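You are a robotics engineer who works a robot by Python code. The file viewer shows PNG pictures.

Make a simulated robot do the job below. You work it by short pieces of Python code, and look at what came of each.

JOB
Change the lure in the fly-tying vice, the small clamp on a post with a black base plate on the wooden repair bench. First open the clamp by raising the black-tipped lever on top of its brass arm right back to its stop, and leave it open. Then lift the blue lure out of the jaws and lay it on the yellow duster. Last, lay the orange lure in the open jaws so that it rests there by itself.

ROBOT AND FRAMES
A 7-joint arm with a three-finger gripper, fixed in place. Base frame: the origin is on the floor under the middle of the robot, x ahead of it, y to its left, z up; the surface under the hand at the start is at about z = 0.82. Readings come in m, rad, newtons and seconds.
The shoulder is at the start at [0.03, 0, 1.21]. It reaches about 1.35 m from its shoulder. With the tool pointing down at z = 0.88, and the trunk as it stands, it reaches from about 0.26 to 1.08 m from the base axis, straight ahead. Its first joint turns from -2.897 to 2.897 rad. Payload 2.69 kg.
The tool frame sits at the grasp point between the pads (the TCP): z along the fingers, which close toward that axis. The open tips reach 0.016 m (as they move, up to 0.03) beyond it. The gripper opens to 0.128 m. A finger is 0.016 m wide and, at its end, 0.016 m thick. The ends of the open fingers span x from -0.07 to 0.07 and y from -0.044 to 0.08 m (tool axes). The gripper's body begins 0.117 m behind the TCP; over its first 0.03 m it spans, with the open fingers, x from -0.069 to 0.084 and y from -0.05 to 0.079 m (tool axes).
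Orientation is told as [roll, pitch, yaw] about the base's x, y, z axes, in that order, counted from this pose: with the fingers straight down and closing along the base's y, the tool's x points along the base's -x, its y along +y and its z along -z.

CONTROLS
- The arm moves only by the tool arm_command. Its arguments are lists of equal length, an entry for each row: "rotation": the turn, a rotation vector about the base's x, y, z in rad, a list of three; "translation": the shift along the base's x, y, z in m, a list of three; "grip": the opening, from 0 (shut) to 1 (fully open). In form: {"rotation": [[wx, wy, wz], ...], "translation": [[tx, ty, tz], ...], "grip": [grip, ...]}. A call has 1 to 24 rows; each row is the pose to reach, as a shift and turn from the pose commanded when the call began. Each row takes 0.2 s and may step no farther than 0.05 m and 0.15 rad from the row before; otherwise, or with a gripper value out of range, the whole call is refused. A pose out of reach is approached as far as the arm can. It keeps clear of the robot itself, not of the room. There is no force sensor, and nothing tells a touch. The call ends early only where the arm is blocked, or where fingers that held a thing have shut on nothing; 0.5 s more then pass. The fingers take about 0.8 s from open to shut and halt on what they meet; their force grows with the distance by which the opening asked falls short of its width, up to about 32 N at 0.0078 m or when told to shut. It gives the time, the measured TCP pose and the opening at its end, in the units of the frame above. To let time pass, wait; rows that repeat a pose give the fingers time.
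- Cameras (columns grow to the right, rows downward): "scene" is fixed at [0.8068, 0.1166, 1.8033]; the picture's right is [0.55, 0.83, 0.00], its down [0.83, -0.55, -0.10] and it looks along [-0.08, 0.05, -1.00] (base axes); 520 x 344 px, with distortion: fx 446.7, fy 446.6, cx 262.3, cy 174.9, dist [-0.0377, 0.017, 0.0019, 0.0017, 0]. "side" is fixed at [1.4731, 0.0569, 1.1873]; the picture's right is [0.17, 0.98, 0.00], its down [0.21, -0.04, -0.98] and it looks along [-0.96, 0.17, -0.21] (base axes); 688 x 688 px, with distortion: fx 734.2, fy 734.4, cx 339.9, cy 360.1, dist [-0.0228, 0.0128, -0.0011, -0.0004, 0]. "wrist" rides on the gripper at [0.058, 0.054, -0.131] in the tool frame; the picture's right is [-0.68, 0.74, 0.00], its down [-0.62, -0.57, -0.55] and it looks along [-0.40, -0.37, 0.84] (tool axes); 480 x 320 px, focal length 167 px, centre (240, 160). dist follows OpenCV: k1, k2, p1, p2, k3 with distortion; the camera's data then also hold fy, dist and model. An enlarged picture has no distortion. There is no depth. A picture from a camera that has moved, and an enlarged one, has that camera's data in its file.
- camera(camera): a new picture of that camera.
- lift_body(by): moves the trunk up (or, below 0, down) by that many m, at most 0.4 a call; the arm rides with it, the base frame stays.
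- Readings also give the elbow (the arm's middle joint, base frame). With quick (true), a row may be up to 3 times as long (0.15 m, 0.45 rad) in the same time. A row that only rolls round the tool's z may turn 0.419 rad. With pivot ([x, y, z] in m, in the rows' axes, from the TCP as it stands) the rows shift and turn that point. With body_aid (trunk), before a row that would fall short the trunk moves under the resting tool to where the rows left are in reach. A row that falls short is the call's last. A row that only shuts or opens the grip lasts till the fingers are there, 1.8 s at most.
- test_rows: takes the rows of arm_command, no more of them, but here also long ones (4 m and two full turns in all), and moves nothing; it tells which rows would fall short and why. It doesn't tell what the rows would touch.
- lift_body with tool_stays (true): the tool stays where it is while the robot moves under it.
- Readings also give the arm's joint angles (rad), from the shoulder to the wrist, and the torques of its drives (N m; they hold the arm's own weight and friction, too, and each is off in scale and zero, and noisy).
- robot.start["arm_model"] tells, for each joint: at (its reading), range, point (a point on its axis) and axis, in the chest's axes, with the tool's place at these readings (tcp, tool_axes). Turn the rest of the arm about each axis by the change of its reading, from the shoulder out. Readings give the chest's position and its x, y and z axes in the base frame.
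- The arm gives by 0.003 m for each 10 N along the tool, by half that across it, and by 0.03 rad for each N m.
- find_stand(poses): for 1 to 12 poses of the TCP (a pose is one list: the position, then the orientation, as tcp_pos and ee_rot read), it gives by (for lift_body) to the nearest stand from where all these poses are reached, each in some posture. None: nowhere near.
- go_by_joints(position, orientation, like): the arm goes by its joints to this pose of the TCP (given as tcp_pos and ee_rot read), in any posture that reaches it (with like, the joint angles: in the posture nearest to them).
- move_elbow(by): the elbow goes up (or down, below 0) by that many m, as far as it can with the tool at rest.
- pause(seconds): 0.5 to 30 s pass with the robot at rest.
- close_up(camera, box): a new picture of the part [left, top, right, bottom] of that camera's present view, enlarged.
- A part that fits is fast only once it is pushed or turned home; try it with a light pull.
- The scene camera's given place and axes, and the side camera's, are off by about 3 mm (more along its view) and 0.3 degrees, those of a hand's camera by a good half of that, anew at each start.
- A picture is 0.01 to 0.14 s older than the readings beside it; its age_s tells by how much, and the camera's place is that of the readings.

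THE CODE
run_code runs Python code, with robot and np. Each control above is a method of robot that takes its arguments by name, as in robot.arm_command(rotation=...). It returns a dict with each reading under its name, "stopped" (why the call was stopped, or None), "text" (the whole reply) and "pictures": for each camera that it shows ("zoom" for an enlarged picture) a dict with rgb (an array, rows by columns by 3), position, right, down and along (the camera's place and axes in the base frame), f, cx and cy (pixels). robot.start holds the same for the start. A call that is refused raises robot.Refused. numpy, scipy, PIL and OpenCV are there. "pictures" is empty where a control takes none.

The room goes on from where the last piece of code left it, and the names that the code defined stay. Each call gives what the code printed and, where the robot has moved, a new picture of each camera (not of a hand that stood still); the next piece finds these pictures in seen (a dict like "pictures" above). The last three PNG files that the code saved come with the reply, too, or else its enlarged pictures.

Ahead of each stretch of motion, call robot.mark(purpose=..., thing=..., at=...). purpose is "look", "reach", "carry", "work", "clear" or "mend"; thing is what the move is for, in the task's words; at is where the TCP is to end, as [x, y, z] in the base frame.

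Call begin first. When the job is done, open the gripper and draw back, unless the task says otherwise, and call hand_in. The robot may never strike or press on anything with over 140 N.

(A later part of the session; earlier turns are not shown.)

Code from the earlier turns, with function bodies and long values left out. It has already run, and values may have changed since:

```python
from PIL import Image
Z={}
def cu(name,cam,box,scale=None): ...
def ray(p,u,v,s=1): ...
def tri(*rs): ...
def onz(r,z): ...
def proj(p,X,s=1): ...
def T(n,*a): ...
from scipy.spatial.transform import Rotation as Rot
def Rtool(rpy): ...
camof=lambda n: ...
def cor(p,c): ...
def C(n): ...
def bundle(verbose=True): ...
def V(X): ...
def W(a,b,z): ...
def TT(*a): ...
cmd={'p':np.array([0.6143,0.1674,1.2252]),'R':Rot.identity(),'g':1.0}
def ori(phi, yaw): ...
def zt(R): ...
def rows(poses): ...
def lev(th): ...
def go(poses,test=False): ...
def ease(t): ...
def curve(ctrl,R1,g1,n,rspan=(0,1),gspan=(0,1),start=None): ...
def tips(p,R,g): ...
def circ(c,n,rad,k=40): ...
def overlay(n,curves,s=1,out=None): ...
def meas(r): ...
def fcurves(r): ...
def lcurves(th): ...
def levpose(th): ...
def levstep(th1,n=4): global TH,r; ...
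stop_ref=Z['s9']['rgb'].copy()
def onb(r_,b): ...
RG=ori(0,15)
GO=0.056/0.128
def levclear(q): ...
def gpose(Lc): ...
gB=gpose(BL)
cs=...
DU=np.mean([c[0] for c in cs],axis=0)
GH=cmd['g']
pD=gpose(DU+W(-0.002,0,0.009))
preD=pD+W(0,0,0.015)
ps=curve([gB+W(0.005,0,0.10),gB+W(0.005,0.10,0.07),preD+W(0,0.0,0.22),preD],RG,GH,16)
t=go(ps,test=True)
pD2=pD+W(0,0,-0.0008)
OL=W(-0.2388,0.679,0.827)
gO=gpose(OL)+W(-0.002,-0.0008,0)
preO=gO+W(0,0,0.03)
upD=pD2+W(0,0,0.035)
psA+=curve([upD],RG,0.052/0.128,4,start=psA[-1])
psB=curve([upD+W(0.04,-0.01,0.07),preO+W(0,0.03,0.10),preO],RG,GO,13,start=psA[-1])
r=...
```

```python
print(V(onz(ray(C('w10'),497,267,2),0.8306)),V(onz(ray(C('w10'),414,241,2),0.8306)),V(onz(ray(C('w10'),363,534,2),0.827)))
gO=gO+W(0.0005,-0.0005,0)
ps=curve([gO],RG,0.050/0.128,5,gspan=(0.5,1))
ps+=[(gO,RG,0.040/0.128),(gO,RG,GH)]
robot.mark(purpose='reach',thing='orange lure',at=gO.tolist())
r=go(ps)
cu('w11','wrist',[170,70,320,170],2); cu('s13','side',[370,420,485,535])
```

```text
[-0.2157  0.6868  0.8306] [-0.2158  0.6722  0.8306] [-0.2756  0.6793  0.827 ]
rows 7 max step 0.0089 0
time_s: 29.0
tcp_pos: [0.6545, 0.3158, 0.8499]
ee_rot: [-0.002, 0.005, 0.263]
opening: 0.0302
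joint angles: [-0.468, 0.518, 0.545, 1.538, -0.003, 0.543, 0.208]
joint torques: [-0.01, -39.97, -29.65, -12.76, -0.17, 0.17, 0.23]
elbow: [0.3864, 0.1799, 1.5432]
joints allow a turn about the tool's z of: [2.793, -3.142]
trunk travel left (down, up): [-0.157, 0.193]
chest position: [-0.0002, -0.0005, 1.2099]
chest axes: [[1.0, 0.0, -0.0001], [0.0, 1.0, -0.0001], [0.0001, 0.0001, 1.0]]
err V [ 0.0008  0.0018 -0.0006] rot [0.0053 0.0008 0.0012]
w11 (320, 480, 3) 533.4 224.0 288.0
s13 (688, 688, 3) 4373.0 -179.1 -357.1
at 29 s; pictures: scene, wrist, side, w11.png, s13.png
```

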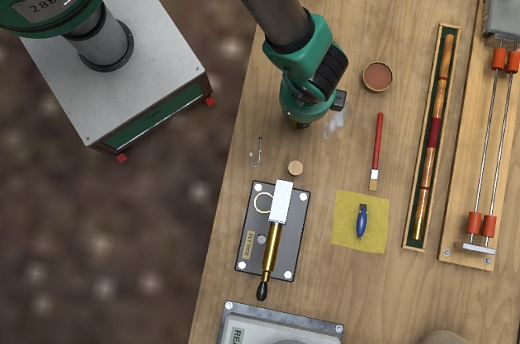

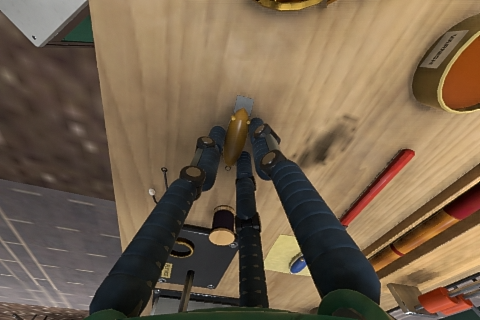

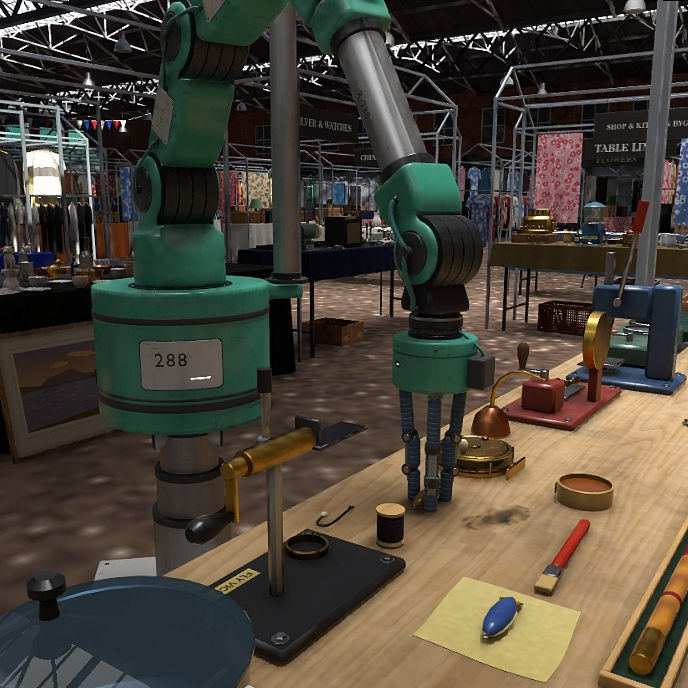

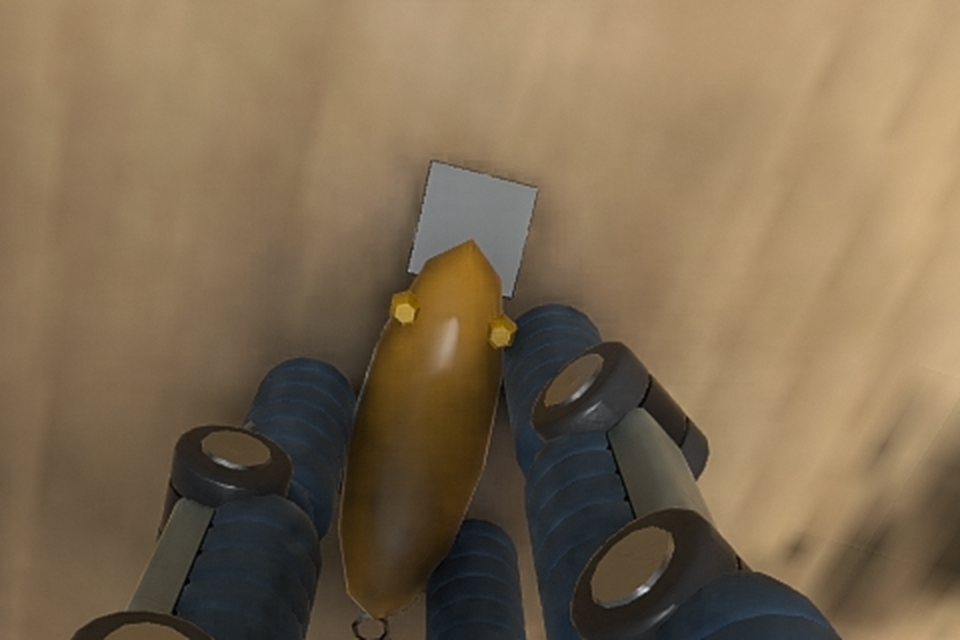

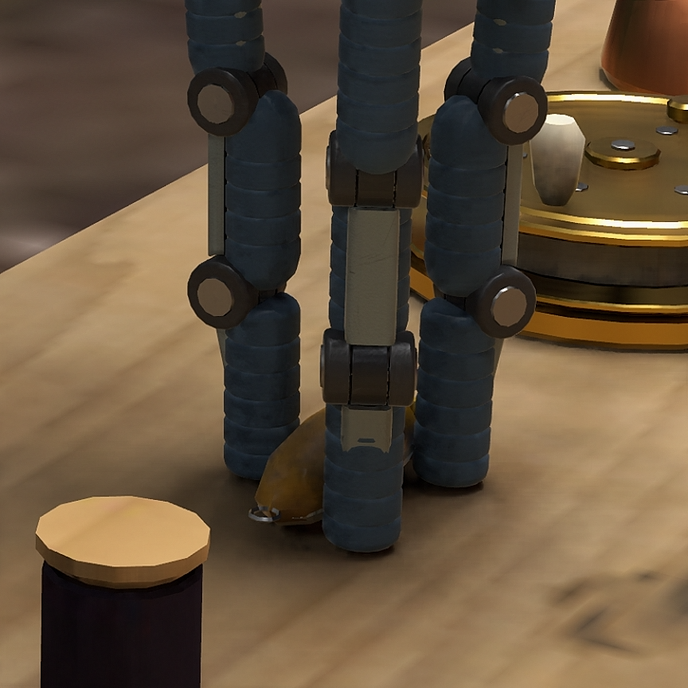

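```python
eR,eL,rg=onz(ray(C('w11'),501,332,2),0.8306),onz(ray(C('w11'),404,308,2),0.8306),onz(ray(C('w11'),370,629,2),0.827)
ax=(eR+eL)/2-rg; ax[2]=0; ax/=np.linalg.norm(ax); cen=(eR+eL)/2-0.0236*ax; cen[2]=0.827
yawL=np.degrees(np.arctan2(ax[1],ax[0])); rel=cen-np.array(r['tcp_pos']); print(V(eR),V(eL),V(rg),yawL,V(rel))
dy=135-yawL; RP=ori(0,15+dy); relP=Rot.from_euler('z',dy,degrees=True).apply(rel)
pV=W(-0.4352,0.6792,0.9717)-relP; print(V(pV))
preV=pV+W(0.003,0,0.024)
ps=curve([gO+W(0,0,0.17),gO+W(-0.03,0,0.22),preV+W(0.01,0,0.09),preV],RP,GH,16,rspan=(.2,.8))
for q in ps: print(V(q[0]),levclear(q))
t=go(ps,test=True)
if 'every row' in t and abs(dy)<6 and all(q[0][2]>1.015 for q in ps if V(q[0])[0]<-0.32):
    robot.mark(purpose='carry',thing='orange lure',at=pV.tolist())
    r=go(ps)
    cu('w12','wrist',[165,70,330,180],2); cu('s14','side',[270,360,385,475])
```

```text
[-0.2164  0.686   0.8306] [-0.2172  0.6715  0.8306] [-0.2768  0.6824  0.827 ] 138.44128637585467 [-0.0008 -0.0059 -0.0229]
[-0.4347  0.6852  0.9946]
[-0.2403  0.6843  0.8547] 0.2423
[-0.2404  0.6843  0.8665] 0.2422
[-0.2409  0.6843  0.8849] 0.2417
[-0.2422  0.6843  0.9088] 0.2404
[-0.2453  0.6843  0.9369] 0.2373
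[-0.2516  0.6843  0.9677] 0.2309
[-0.2634  0.6844  0.9993] 0.2192
[-0.2825  0.6845  1.0282] 0.2002
[-0.309   0.6846  1.0506] 0.1741
[-0.3398  0.6847  1.0641] 0.1439
[-0.371   0.6849  1.0681] 0.1138
[-0.3986  0.685   1.0628] 0.0877
[-0.4183  0.6851  1.0497] 0.0697
[-0.428   0.6852  1.0341] 0.0612
[-0.4311  0.6852  1.0227] 0.0585
[-0.4317  0.6852  1.0186] 0.058
rows 16 max step 0.0347 0.009
every row is in reach
rows 16 max step 0.0347 0.009
time_s: 32.6
tcp_pos: [0.7914, 0.1793, 1.0176]
ee_rot: [0.0, 0.001, 0.205]
opening: 0.0302
joint angles: [-0.232, 0.476, 0.4, 1.408, -0.002, 0.855, 0.026]
joint torques: [0.49, -43.79, -32.25, -16.57, -0.2, 0.1, 0.29]
elbow: [0.3882, 0.0832, 1.5989]
joints allow a turn about the tool's z of: [2.967, -2.967]
trunk travel left (down, up): [-0.157, 0.193]
chest position: [0.0, -0.0005, 1.2099]
chest axes: [[1.0, 0.0, -0.0002], [0.0, 1.0, -0.0001], [0.0002, 0.0001, 1.0]]
err V [-0.0011  0.0012 -0.001 ] rot [0.0008 0.0005 0.0033]
w12 (320, 480, 3) 484.9 218.2 261.8
s14 (688, 688, 3) 4385.8 418.0 0.6
at 33 s; pictures: scene, wrist, side, w12.png, s14.png
```

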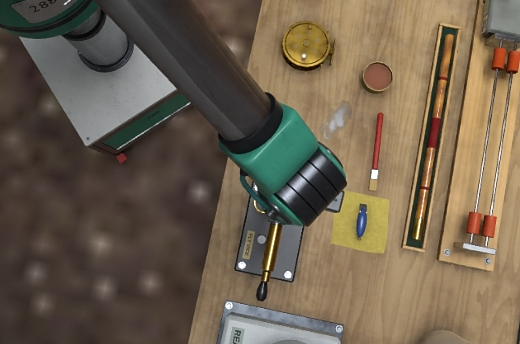

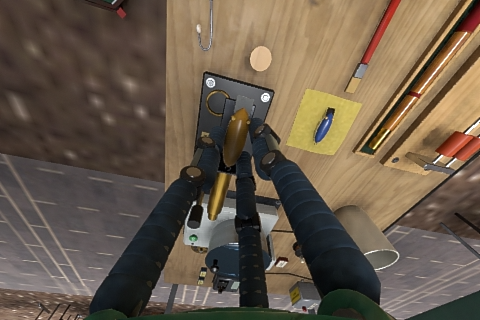

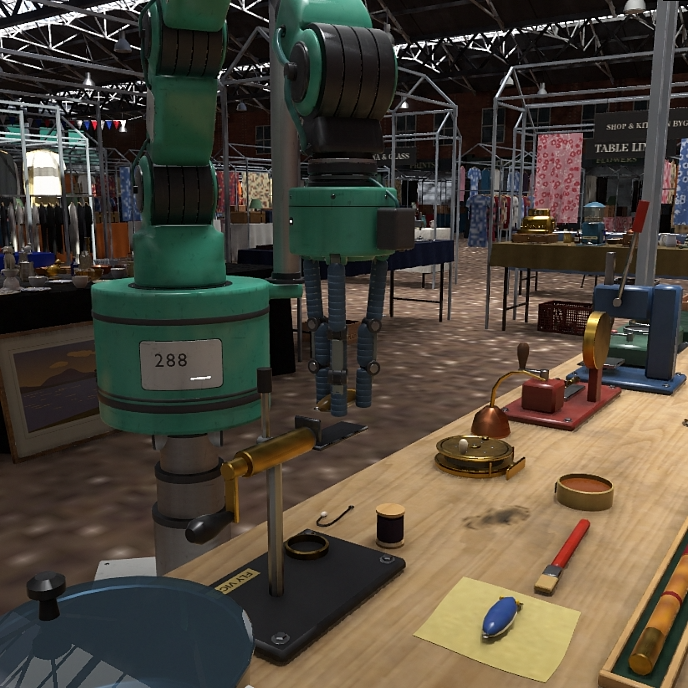

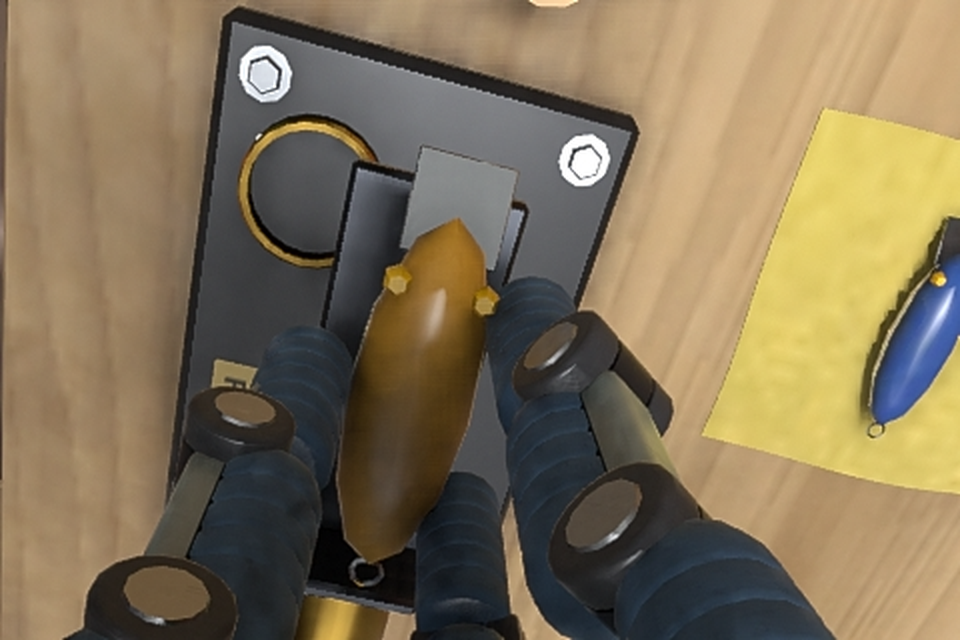

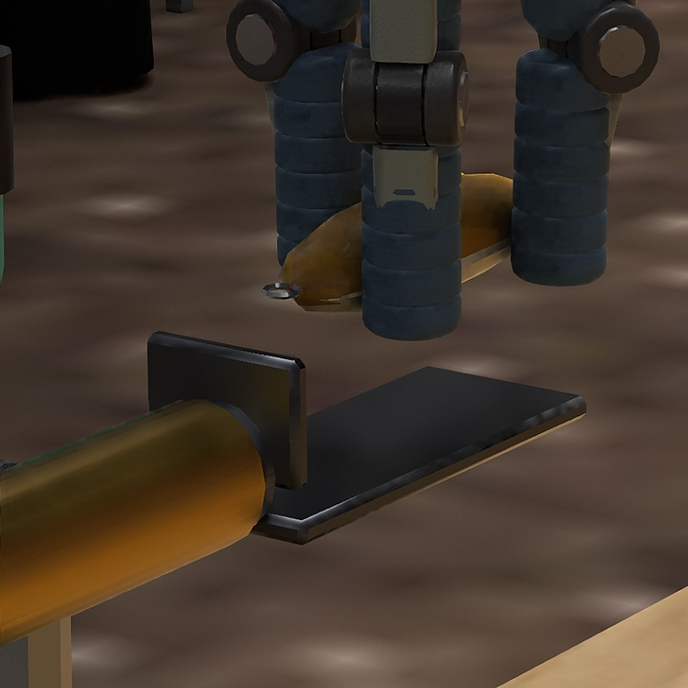

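```python
print('ring',TT(('s14',280,291),('w12',366,572,2)))
print(V(onz(ray(C('w12'),486,301,2),0.9985)),V(onz(ray(C('w12'),398,280,2),0.9985)))
print('jaw',V(onz(ray(C('w12'),353,162,2),0.962)),V(onz(ray(C('w12'),529,204,2),0.962)))
```

```text
ring (array([0.8118, 0.1514, 0.9942]), array([-0.467 ,  0.6811,  0.9942]), array([0.0006, 0.0006]))
[-0.4064  0.6886  0.9985] [-0.4065  0.6742  0.9985]
jaw [-0.3995  0.6629  0.962 ] [-0.3988  0.6965  0.962 ]
at 33 s; pictures: none, as the robot has not moved
```

```python
pV2=preV+W(-0.004,-0.0015,-0.0236)
robot.mark(purpose='carry',thing='orange lure',at=pV2.tolist())
r=go(curve([pV2],RP,GH,5))
cu('w12','wrist',[165,70,330,180],2); cu('s14','side',[270,370,385,485])
```

```text
rows 5 max step 0.0071 0.0
time_s: 34.0
tcp_pos: [0.7918, 0.175, 0.9953]
ee_rot: [-0.002, -0.001, 0.205]
opening: 0.0302
joint angles: [-0.227, 0.496, 0.412, 1.407, -0.002, 0.826, 0.021]
joint torques: [0.54, -43.66, -32.14, -16.34, -0.02, 0.11, 0.16]
elbow: [0.395, 0.0863, 1.5912]
joints allow a turn about the tool's z of: [2.967, -2.967]
trunk travel left (down, up): [-0.157, 0.193]
chest position: [0.0, -0.0006, 1.2099]
chest axes: [[1.0, 0.0, -0.0002], [0.0, 1.0, 0.0], [0.0002, 0.0, 1.0]]
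err V [-0.0004 -0.      0.0003] rot [ 0.0003 -0.0022  0.0033]
w12 (320, 480, 3) 484.9 218.2 261.8
s14 (688, 688, 3) 4385.8 418.0 -59.2
at 34 s; pictures: scene, wrist, side, w12.png, s14.png
```

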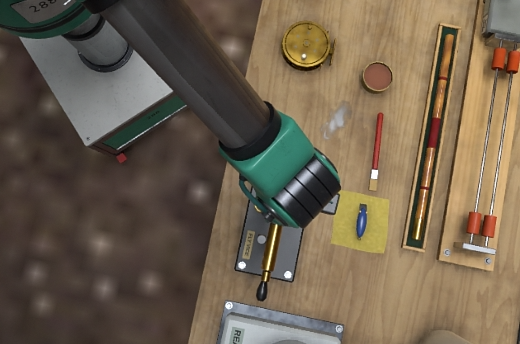

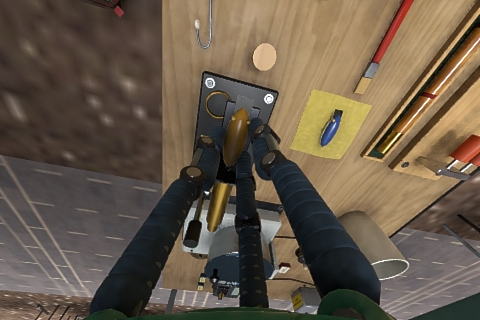

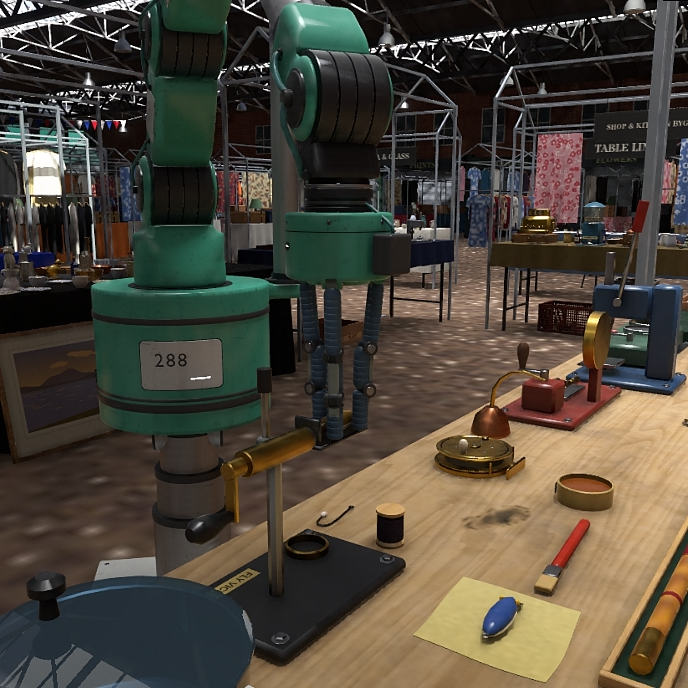

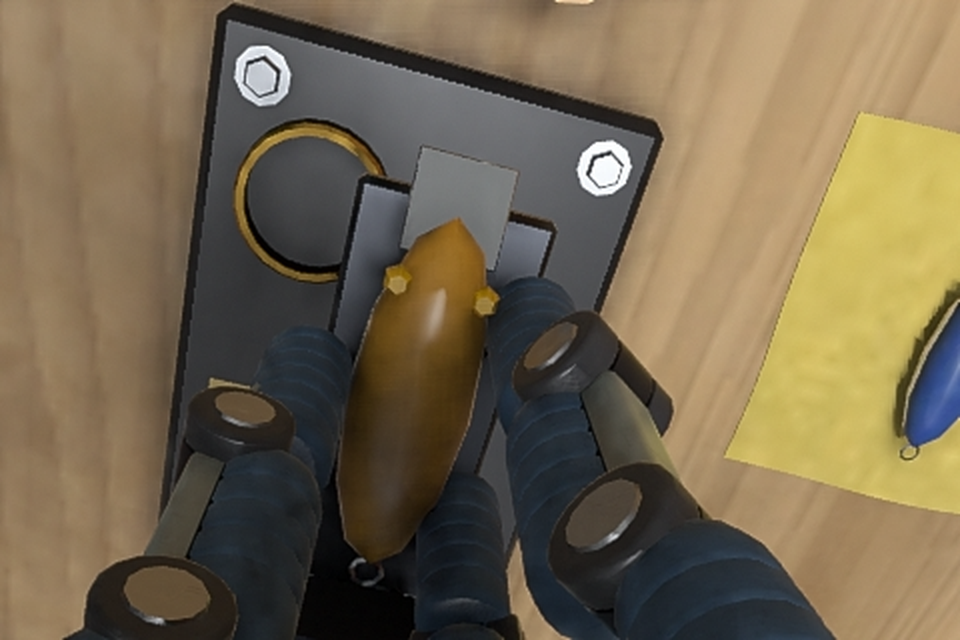

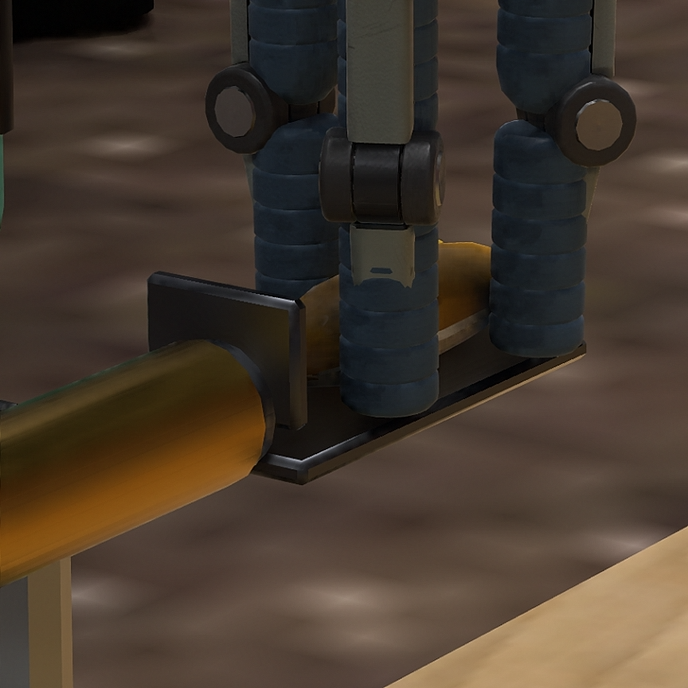

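```python
pV3=pV2+W(0,0,-0.0008)
endp=W(-0.35,0.63,1.17)
ps=[(pV3,RP,GH),(pV3,RP,0.036/0.128),(pV3,RP,0.048/0.128)]
ps+=curve([pV3+W(0,0,0.08),pV3+W(0,0,0.10),pV3+W(0.005,0,0.15),endp],RP,1.0,11,gspan=(0.5,1),start=ps[-1])
for q in ps: print(V(q[0]),round(q[2],2),levclear(q))
robot.mark(purpose='clear',thing='orange lure',at=endp.tolist())
r=go(ps)
cu('s9','side',[220,350,380,510]); cu('t9','scene',[225,165,400,280],2)
Image.fromarray(np.hstack([stop_ref[40:440,130:660],Z['s9']['rgb'][40:440,130:660]])).save('cmp.png')
```

```text
[-0.4357  0.6837  0.9942] 0.21 0.0538
[-0.4357  0.6837  0.9942] 0.28 0.0515
[-0.4357  0.6837  0.9942] 0.38 0.0489
[-0.4357  0.6837  0.9995] 0.38 0.0489
[-0.4357  0.6837  1.0141] 0.38 0.0489
[-0.4356  0.6836  1.0359] 0.38 0.049
[-0.4349  0.6833  1.0629] 0.38 0.0493
[-0.4311  0.6814  1.0926] 0.38 0.0561
[-0.4201  0.675   1.1207] 0.46 0.0748
[-0.4022  0.664   1.142 ] 0.62 0.0952
[-0.3827  0.6515  1.1558] 0.77 0.1135
[-0.3659  0.6405  1.1642] 0.89 0.128
[-0.3543  0.6328  1.1686] 0.97 0.1379
[-0.35  0.63  1.17] 1.0 0.1415
rows 14 max step 0.0309 0
time_s: 37.6
tcp_pos: [0.693, 0.1979, 1.171]
ee_rot: [0.002, -0.006, 0.199]
opening: 0.1281
joint angles: [-0.29, 0.197, 0.365, 1.583, 0.002, 0.991, 0.089]
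joint torques: [0.88, -33.24, -29.97, -18.46, -0.09, 0.16, 0.24]
elbow: [0.2577, 0.068, 1.6917]
joints allow a turn about the tool's z of: [2.793, -2.967]
trunk travel left (down, up): [-0.157, 0.193]
chest position: [-0.0003, -0.0005, 1.2099]
chest axes: [[1.0, 0.0, 0.0], [0.0, 1.0, -0.0001], [0.0, 0.0001, 1.0]]
err V [-0.0001 -0.      0.001 ] rot [-0.0061 -0.0016 -0.0027]
s9 (688, 688, 3) 3151.7 515.5 43.1
t9 (347, 520, 3) 1323.9 110.8 32.0
at 38 s; pictures: scene, wrist, side, s9.png, t9.png, cmp.png
```

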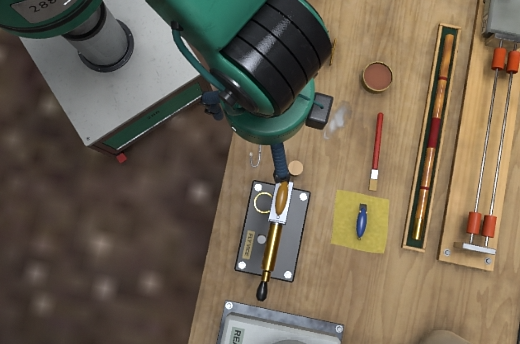

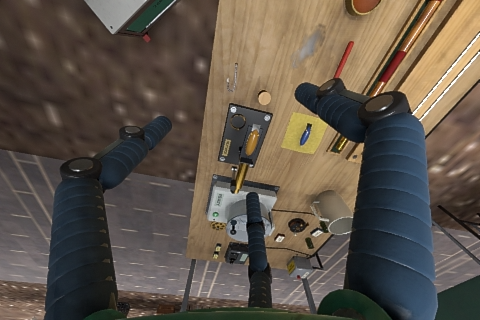

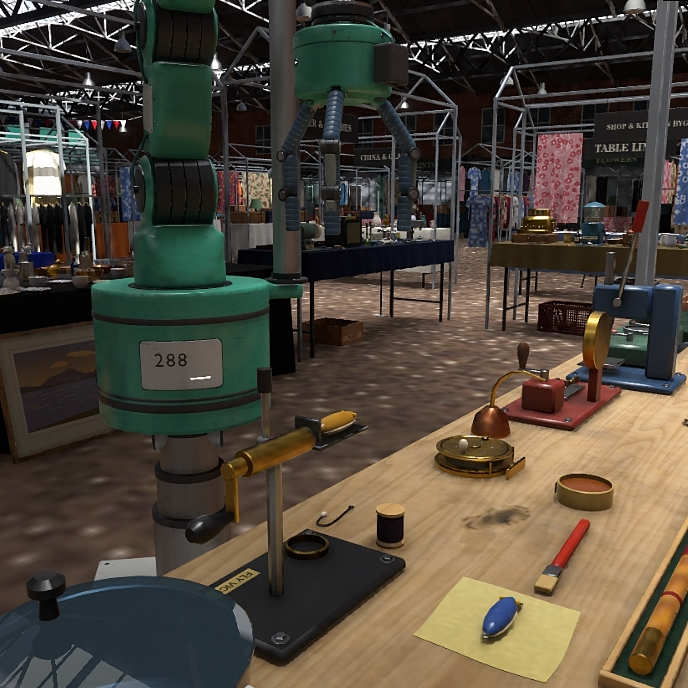

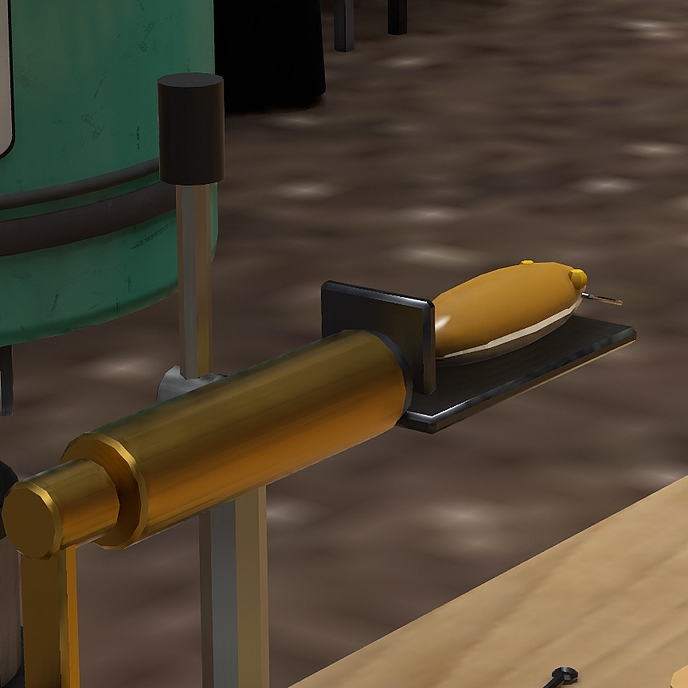

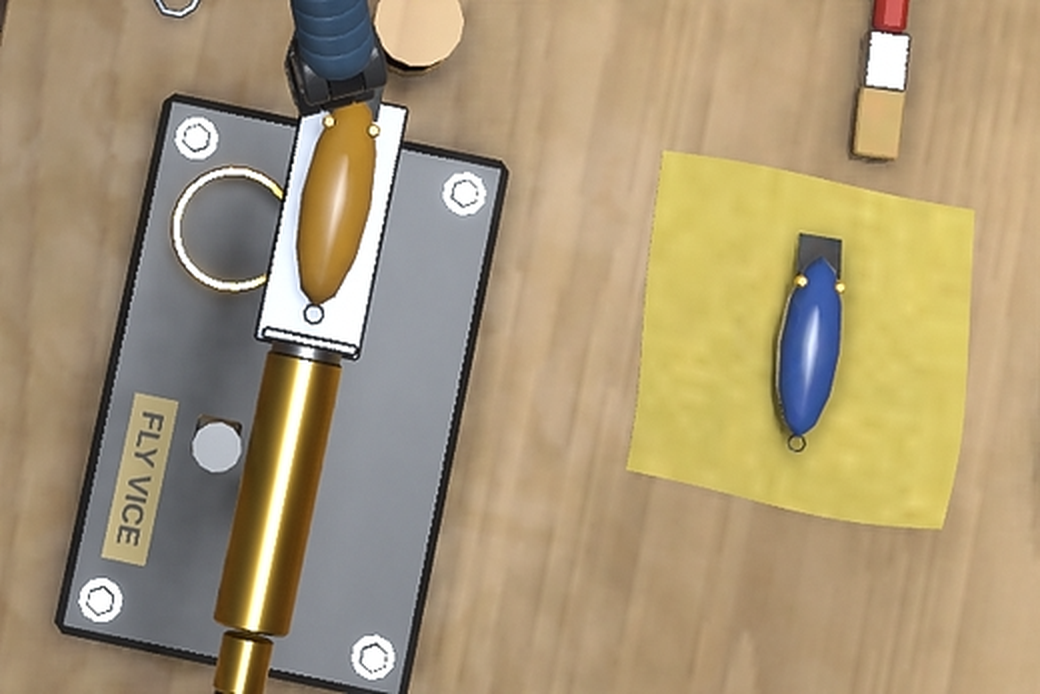

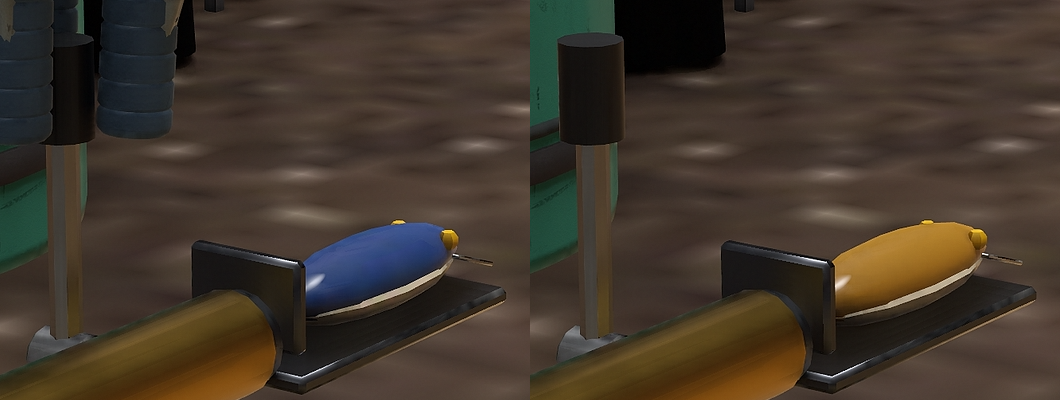

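Request:
hand_in()

```text
Handed in.
```

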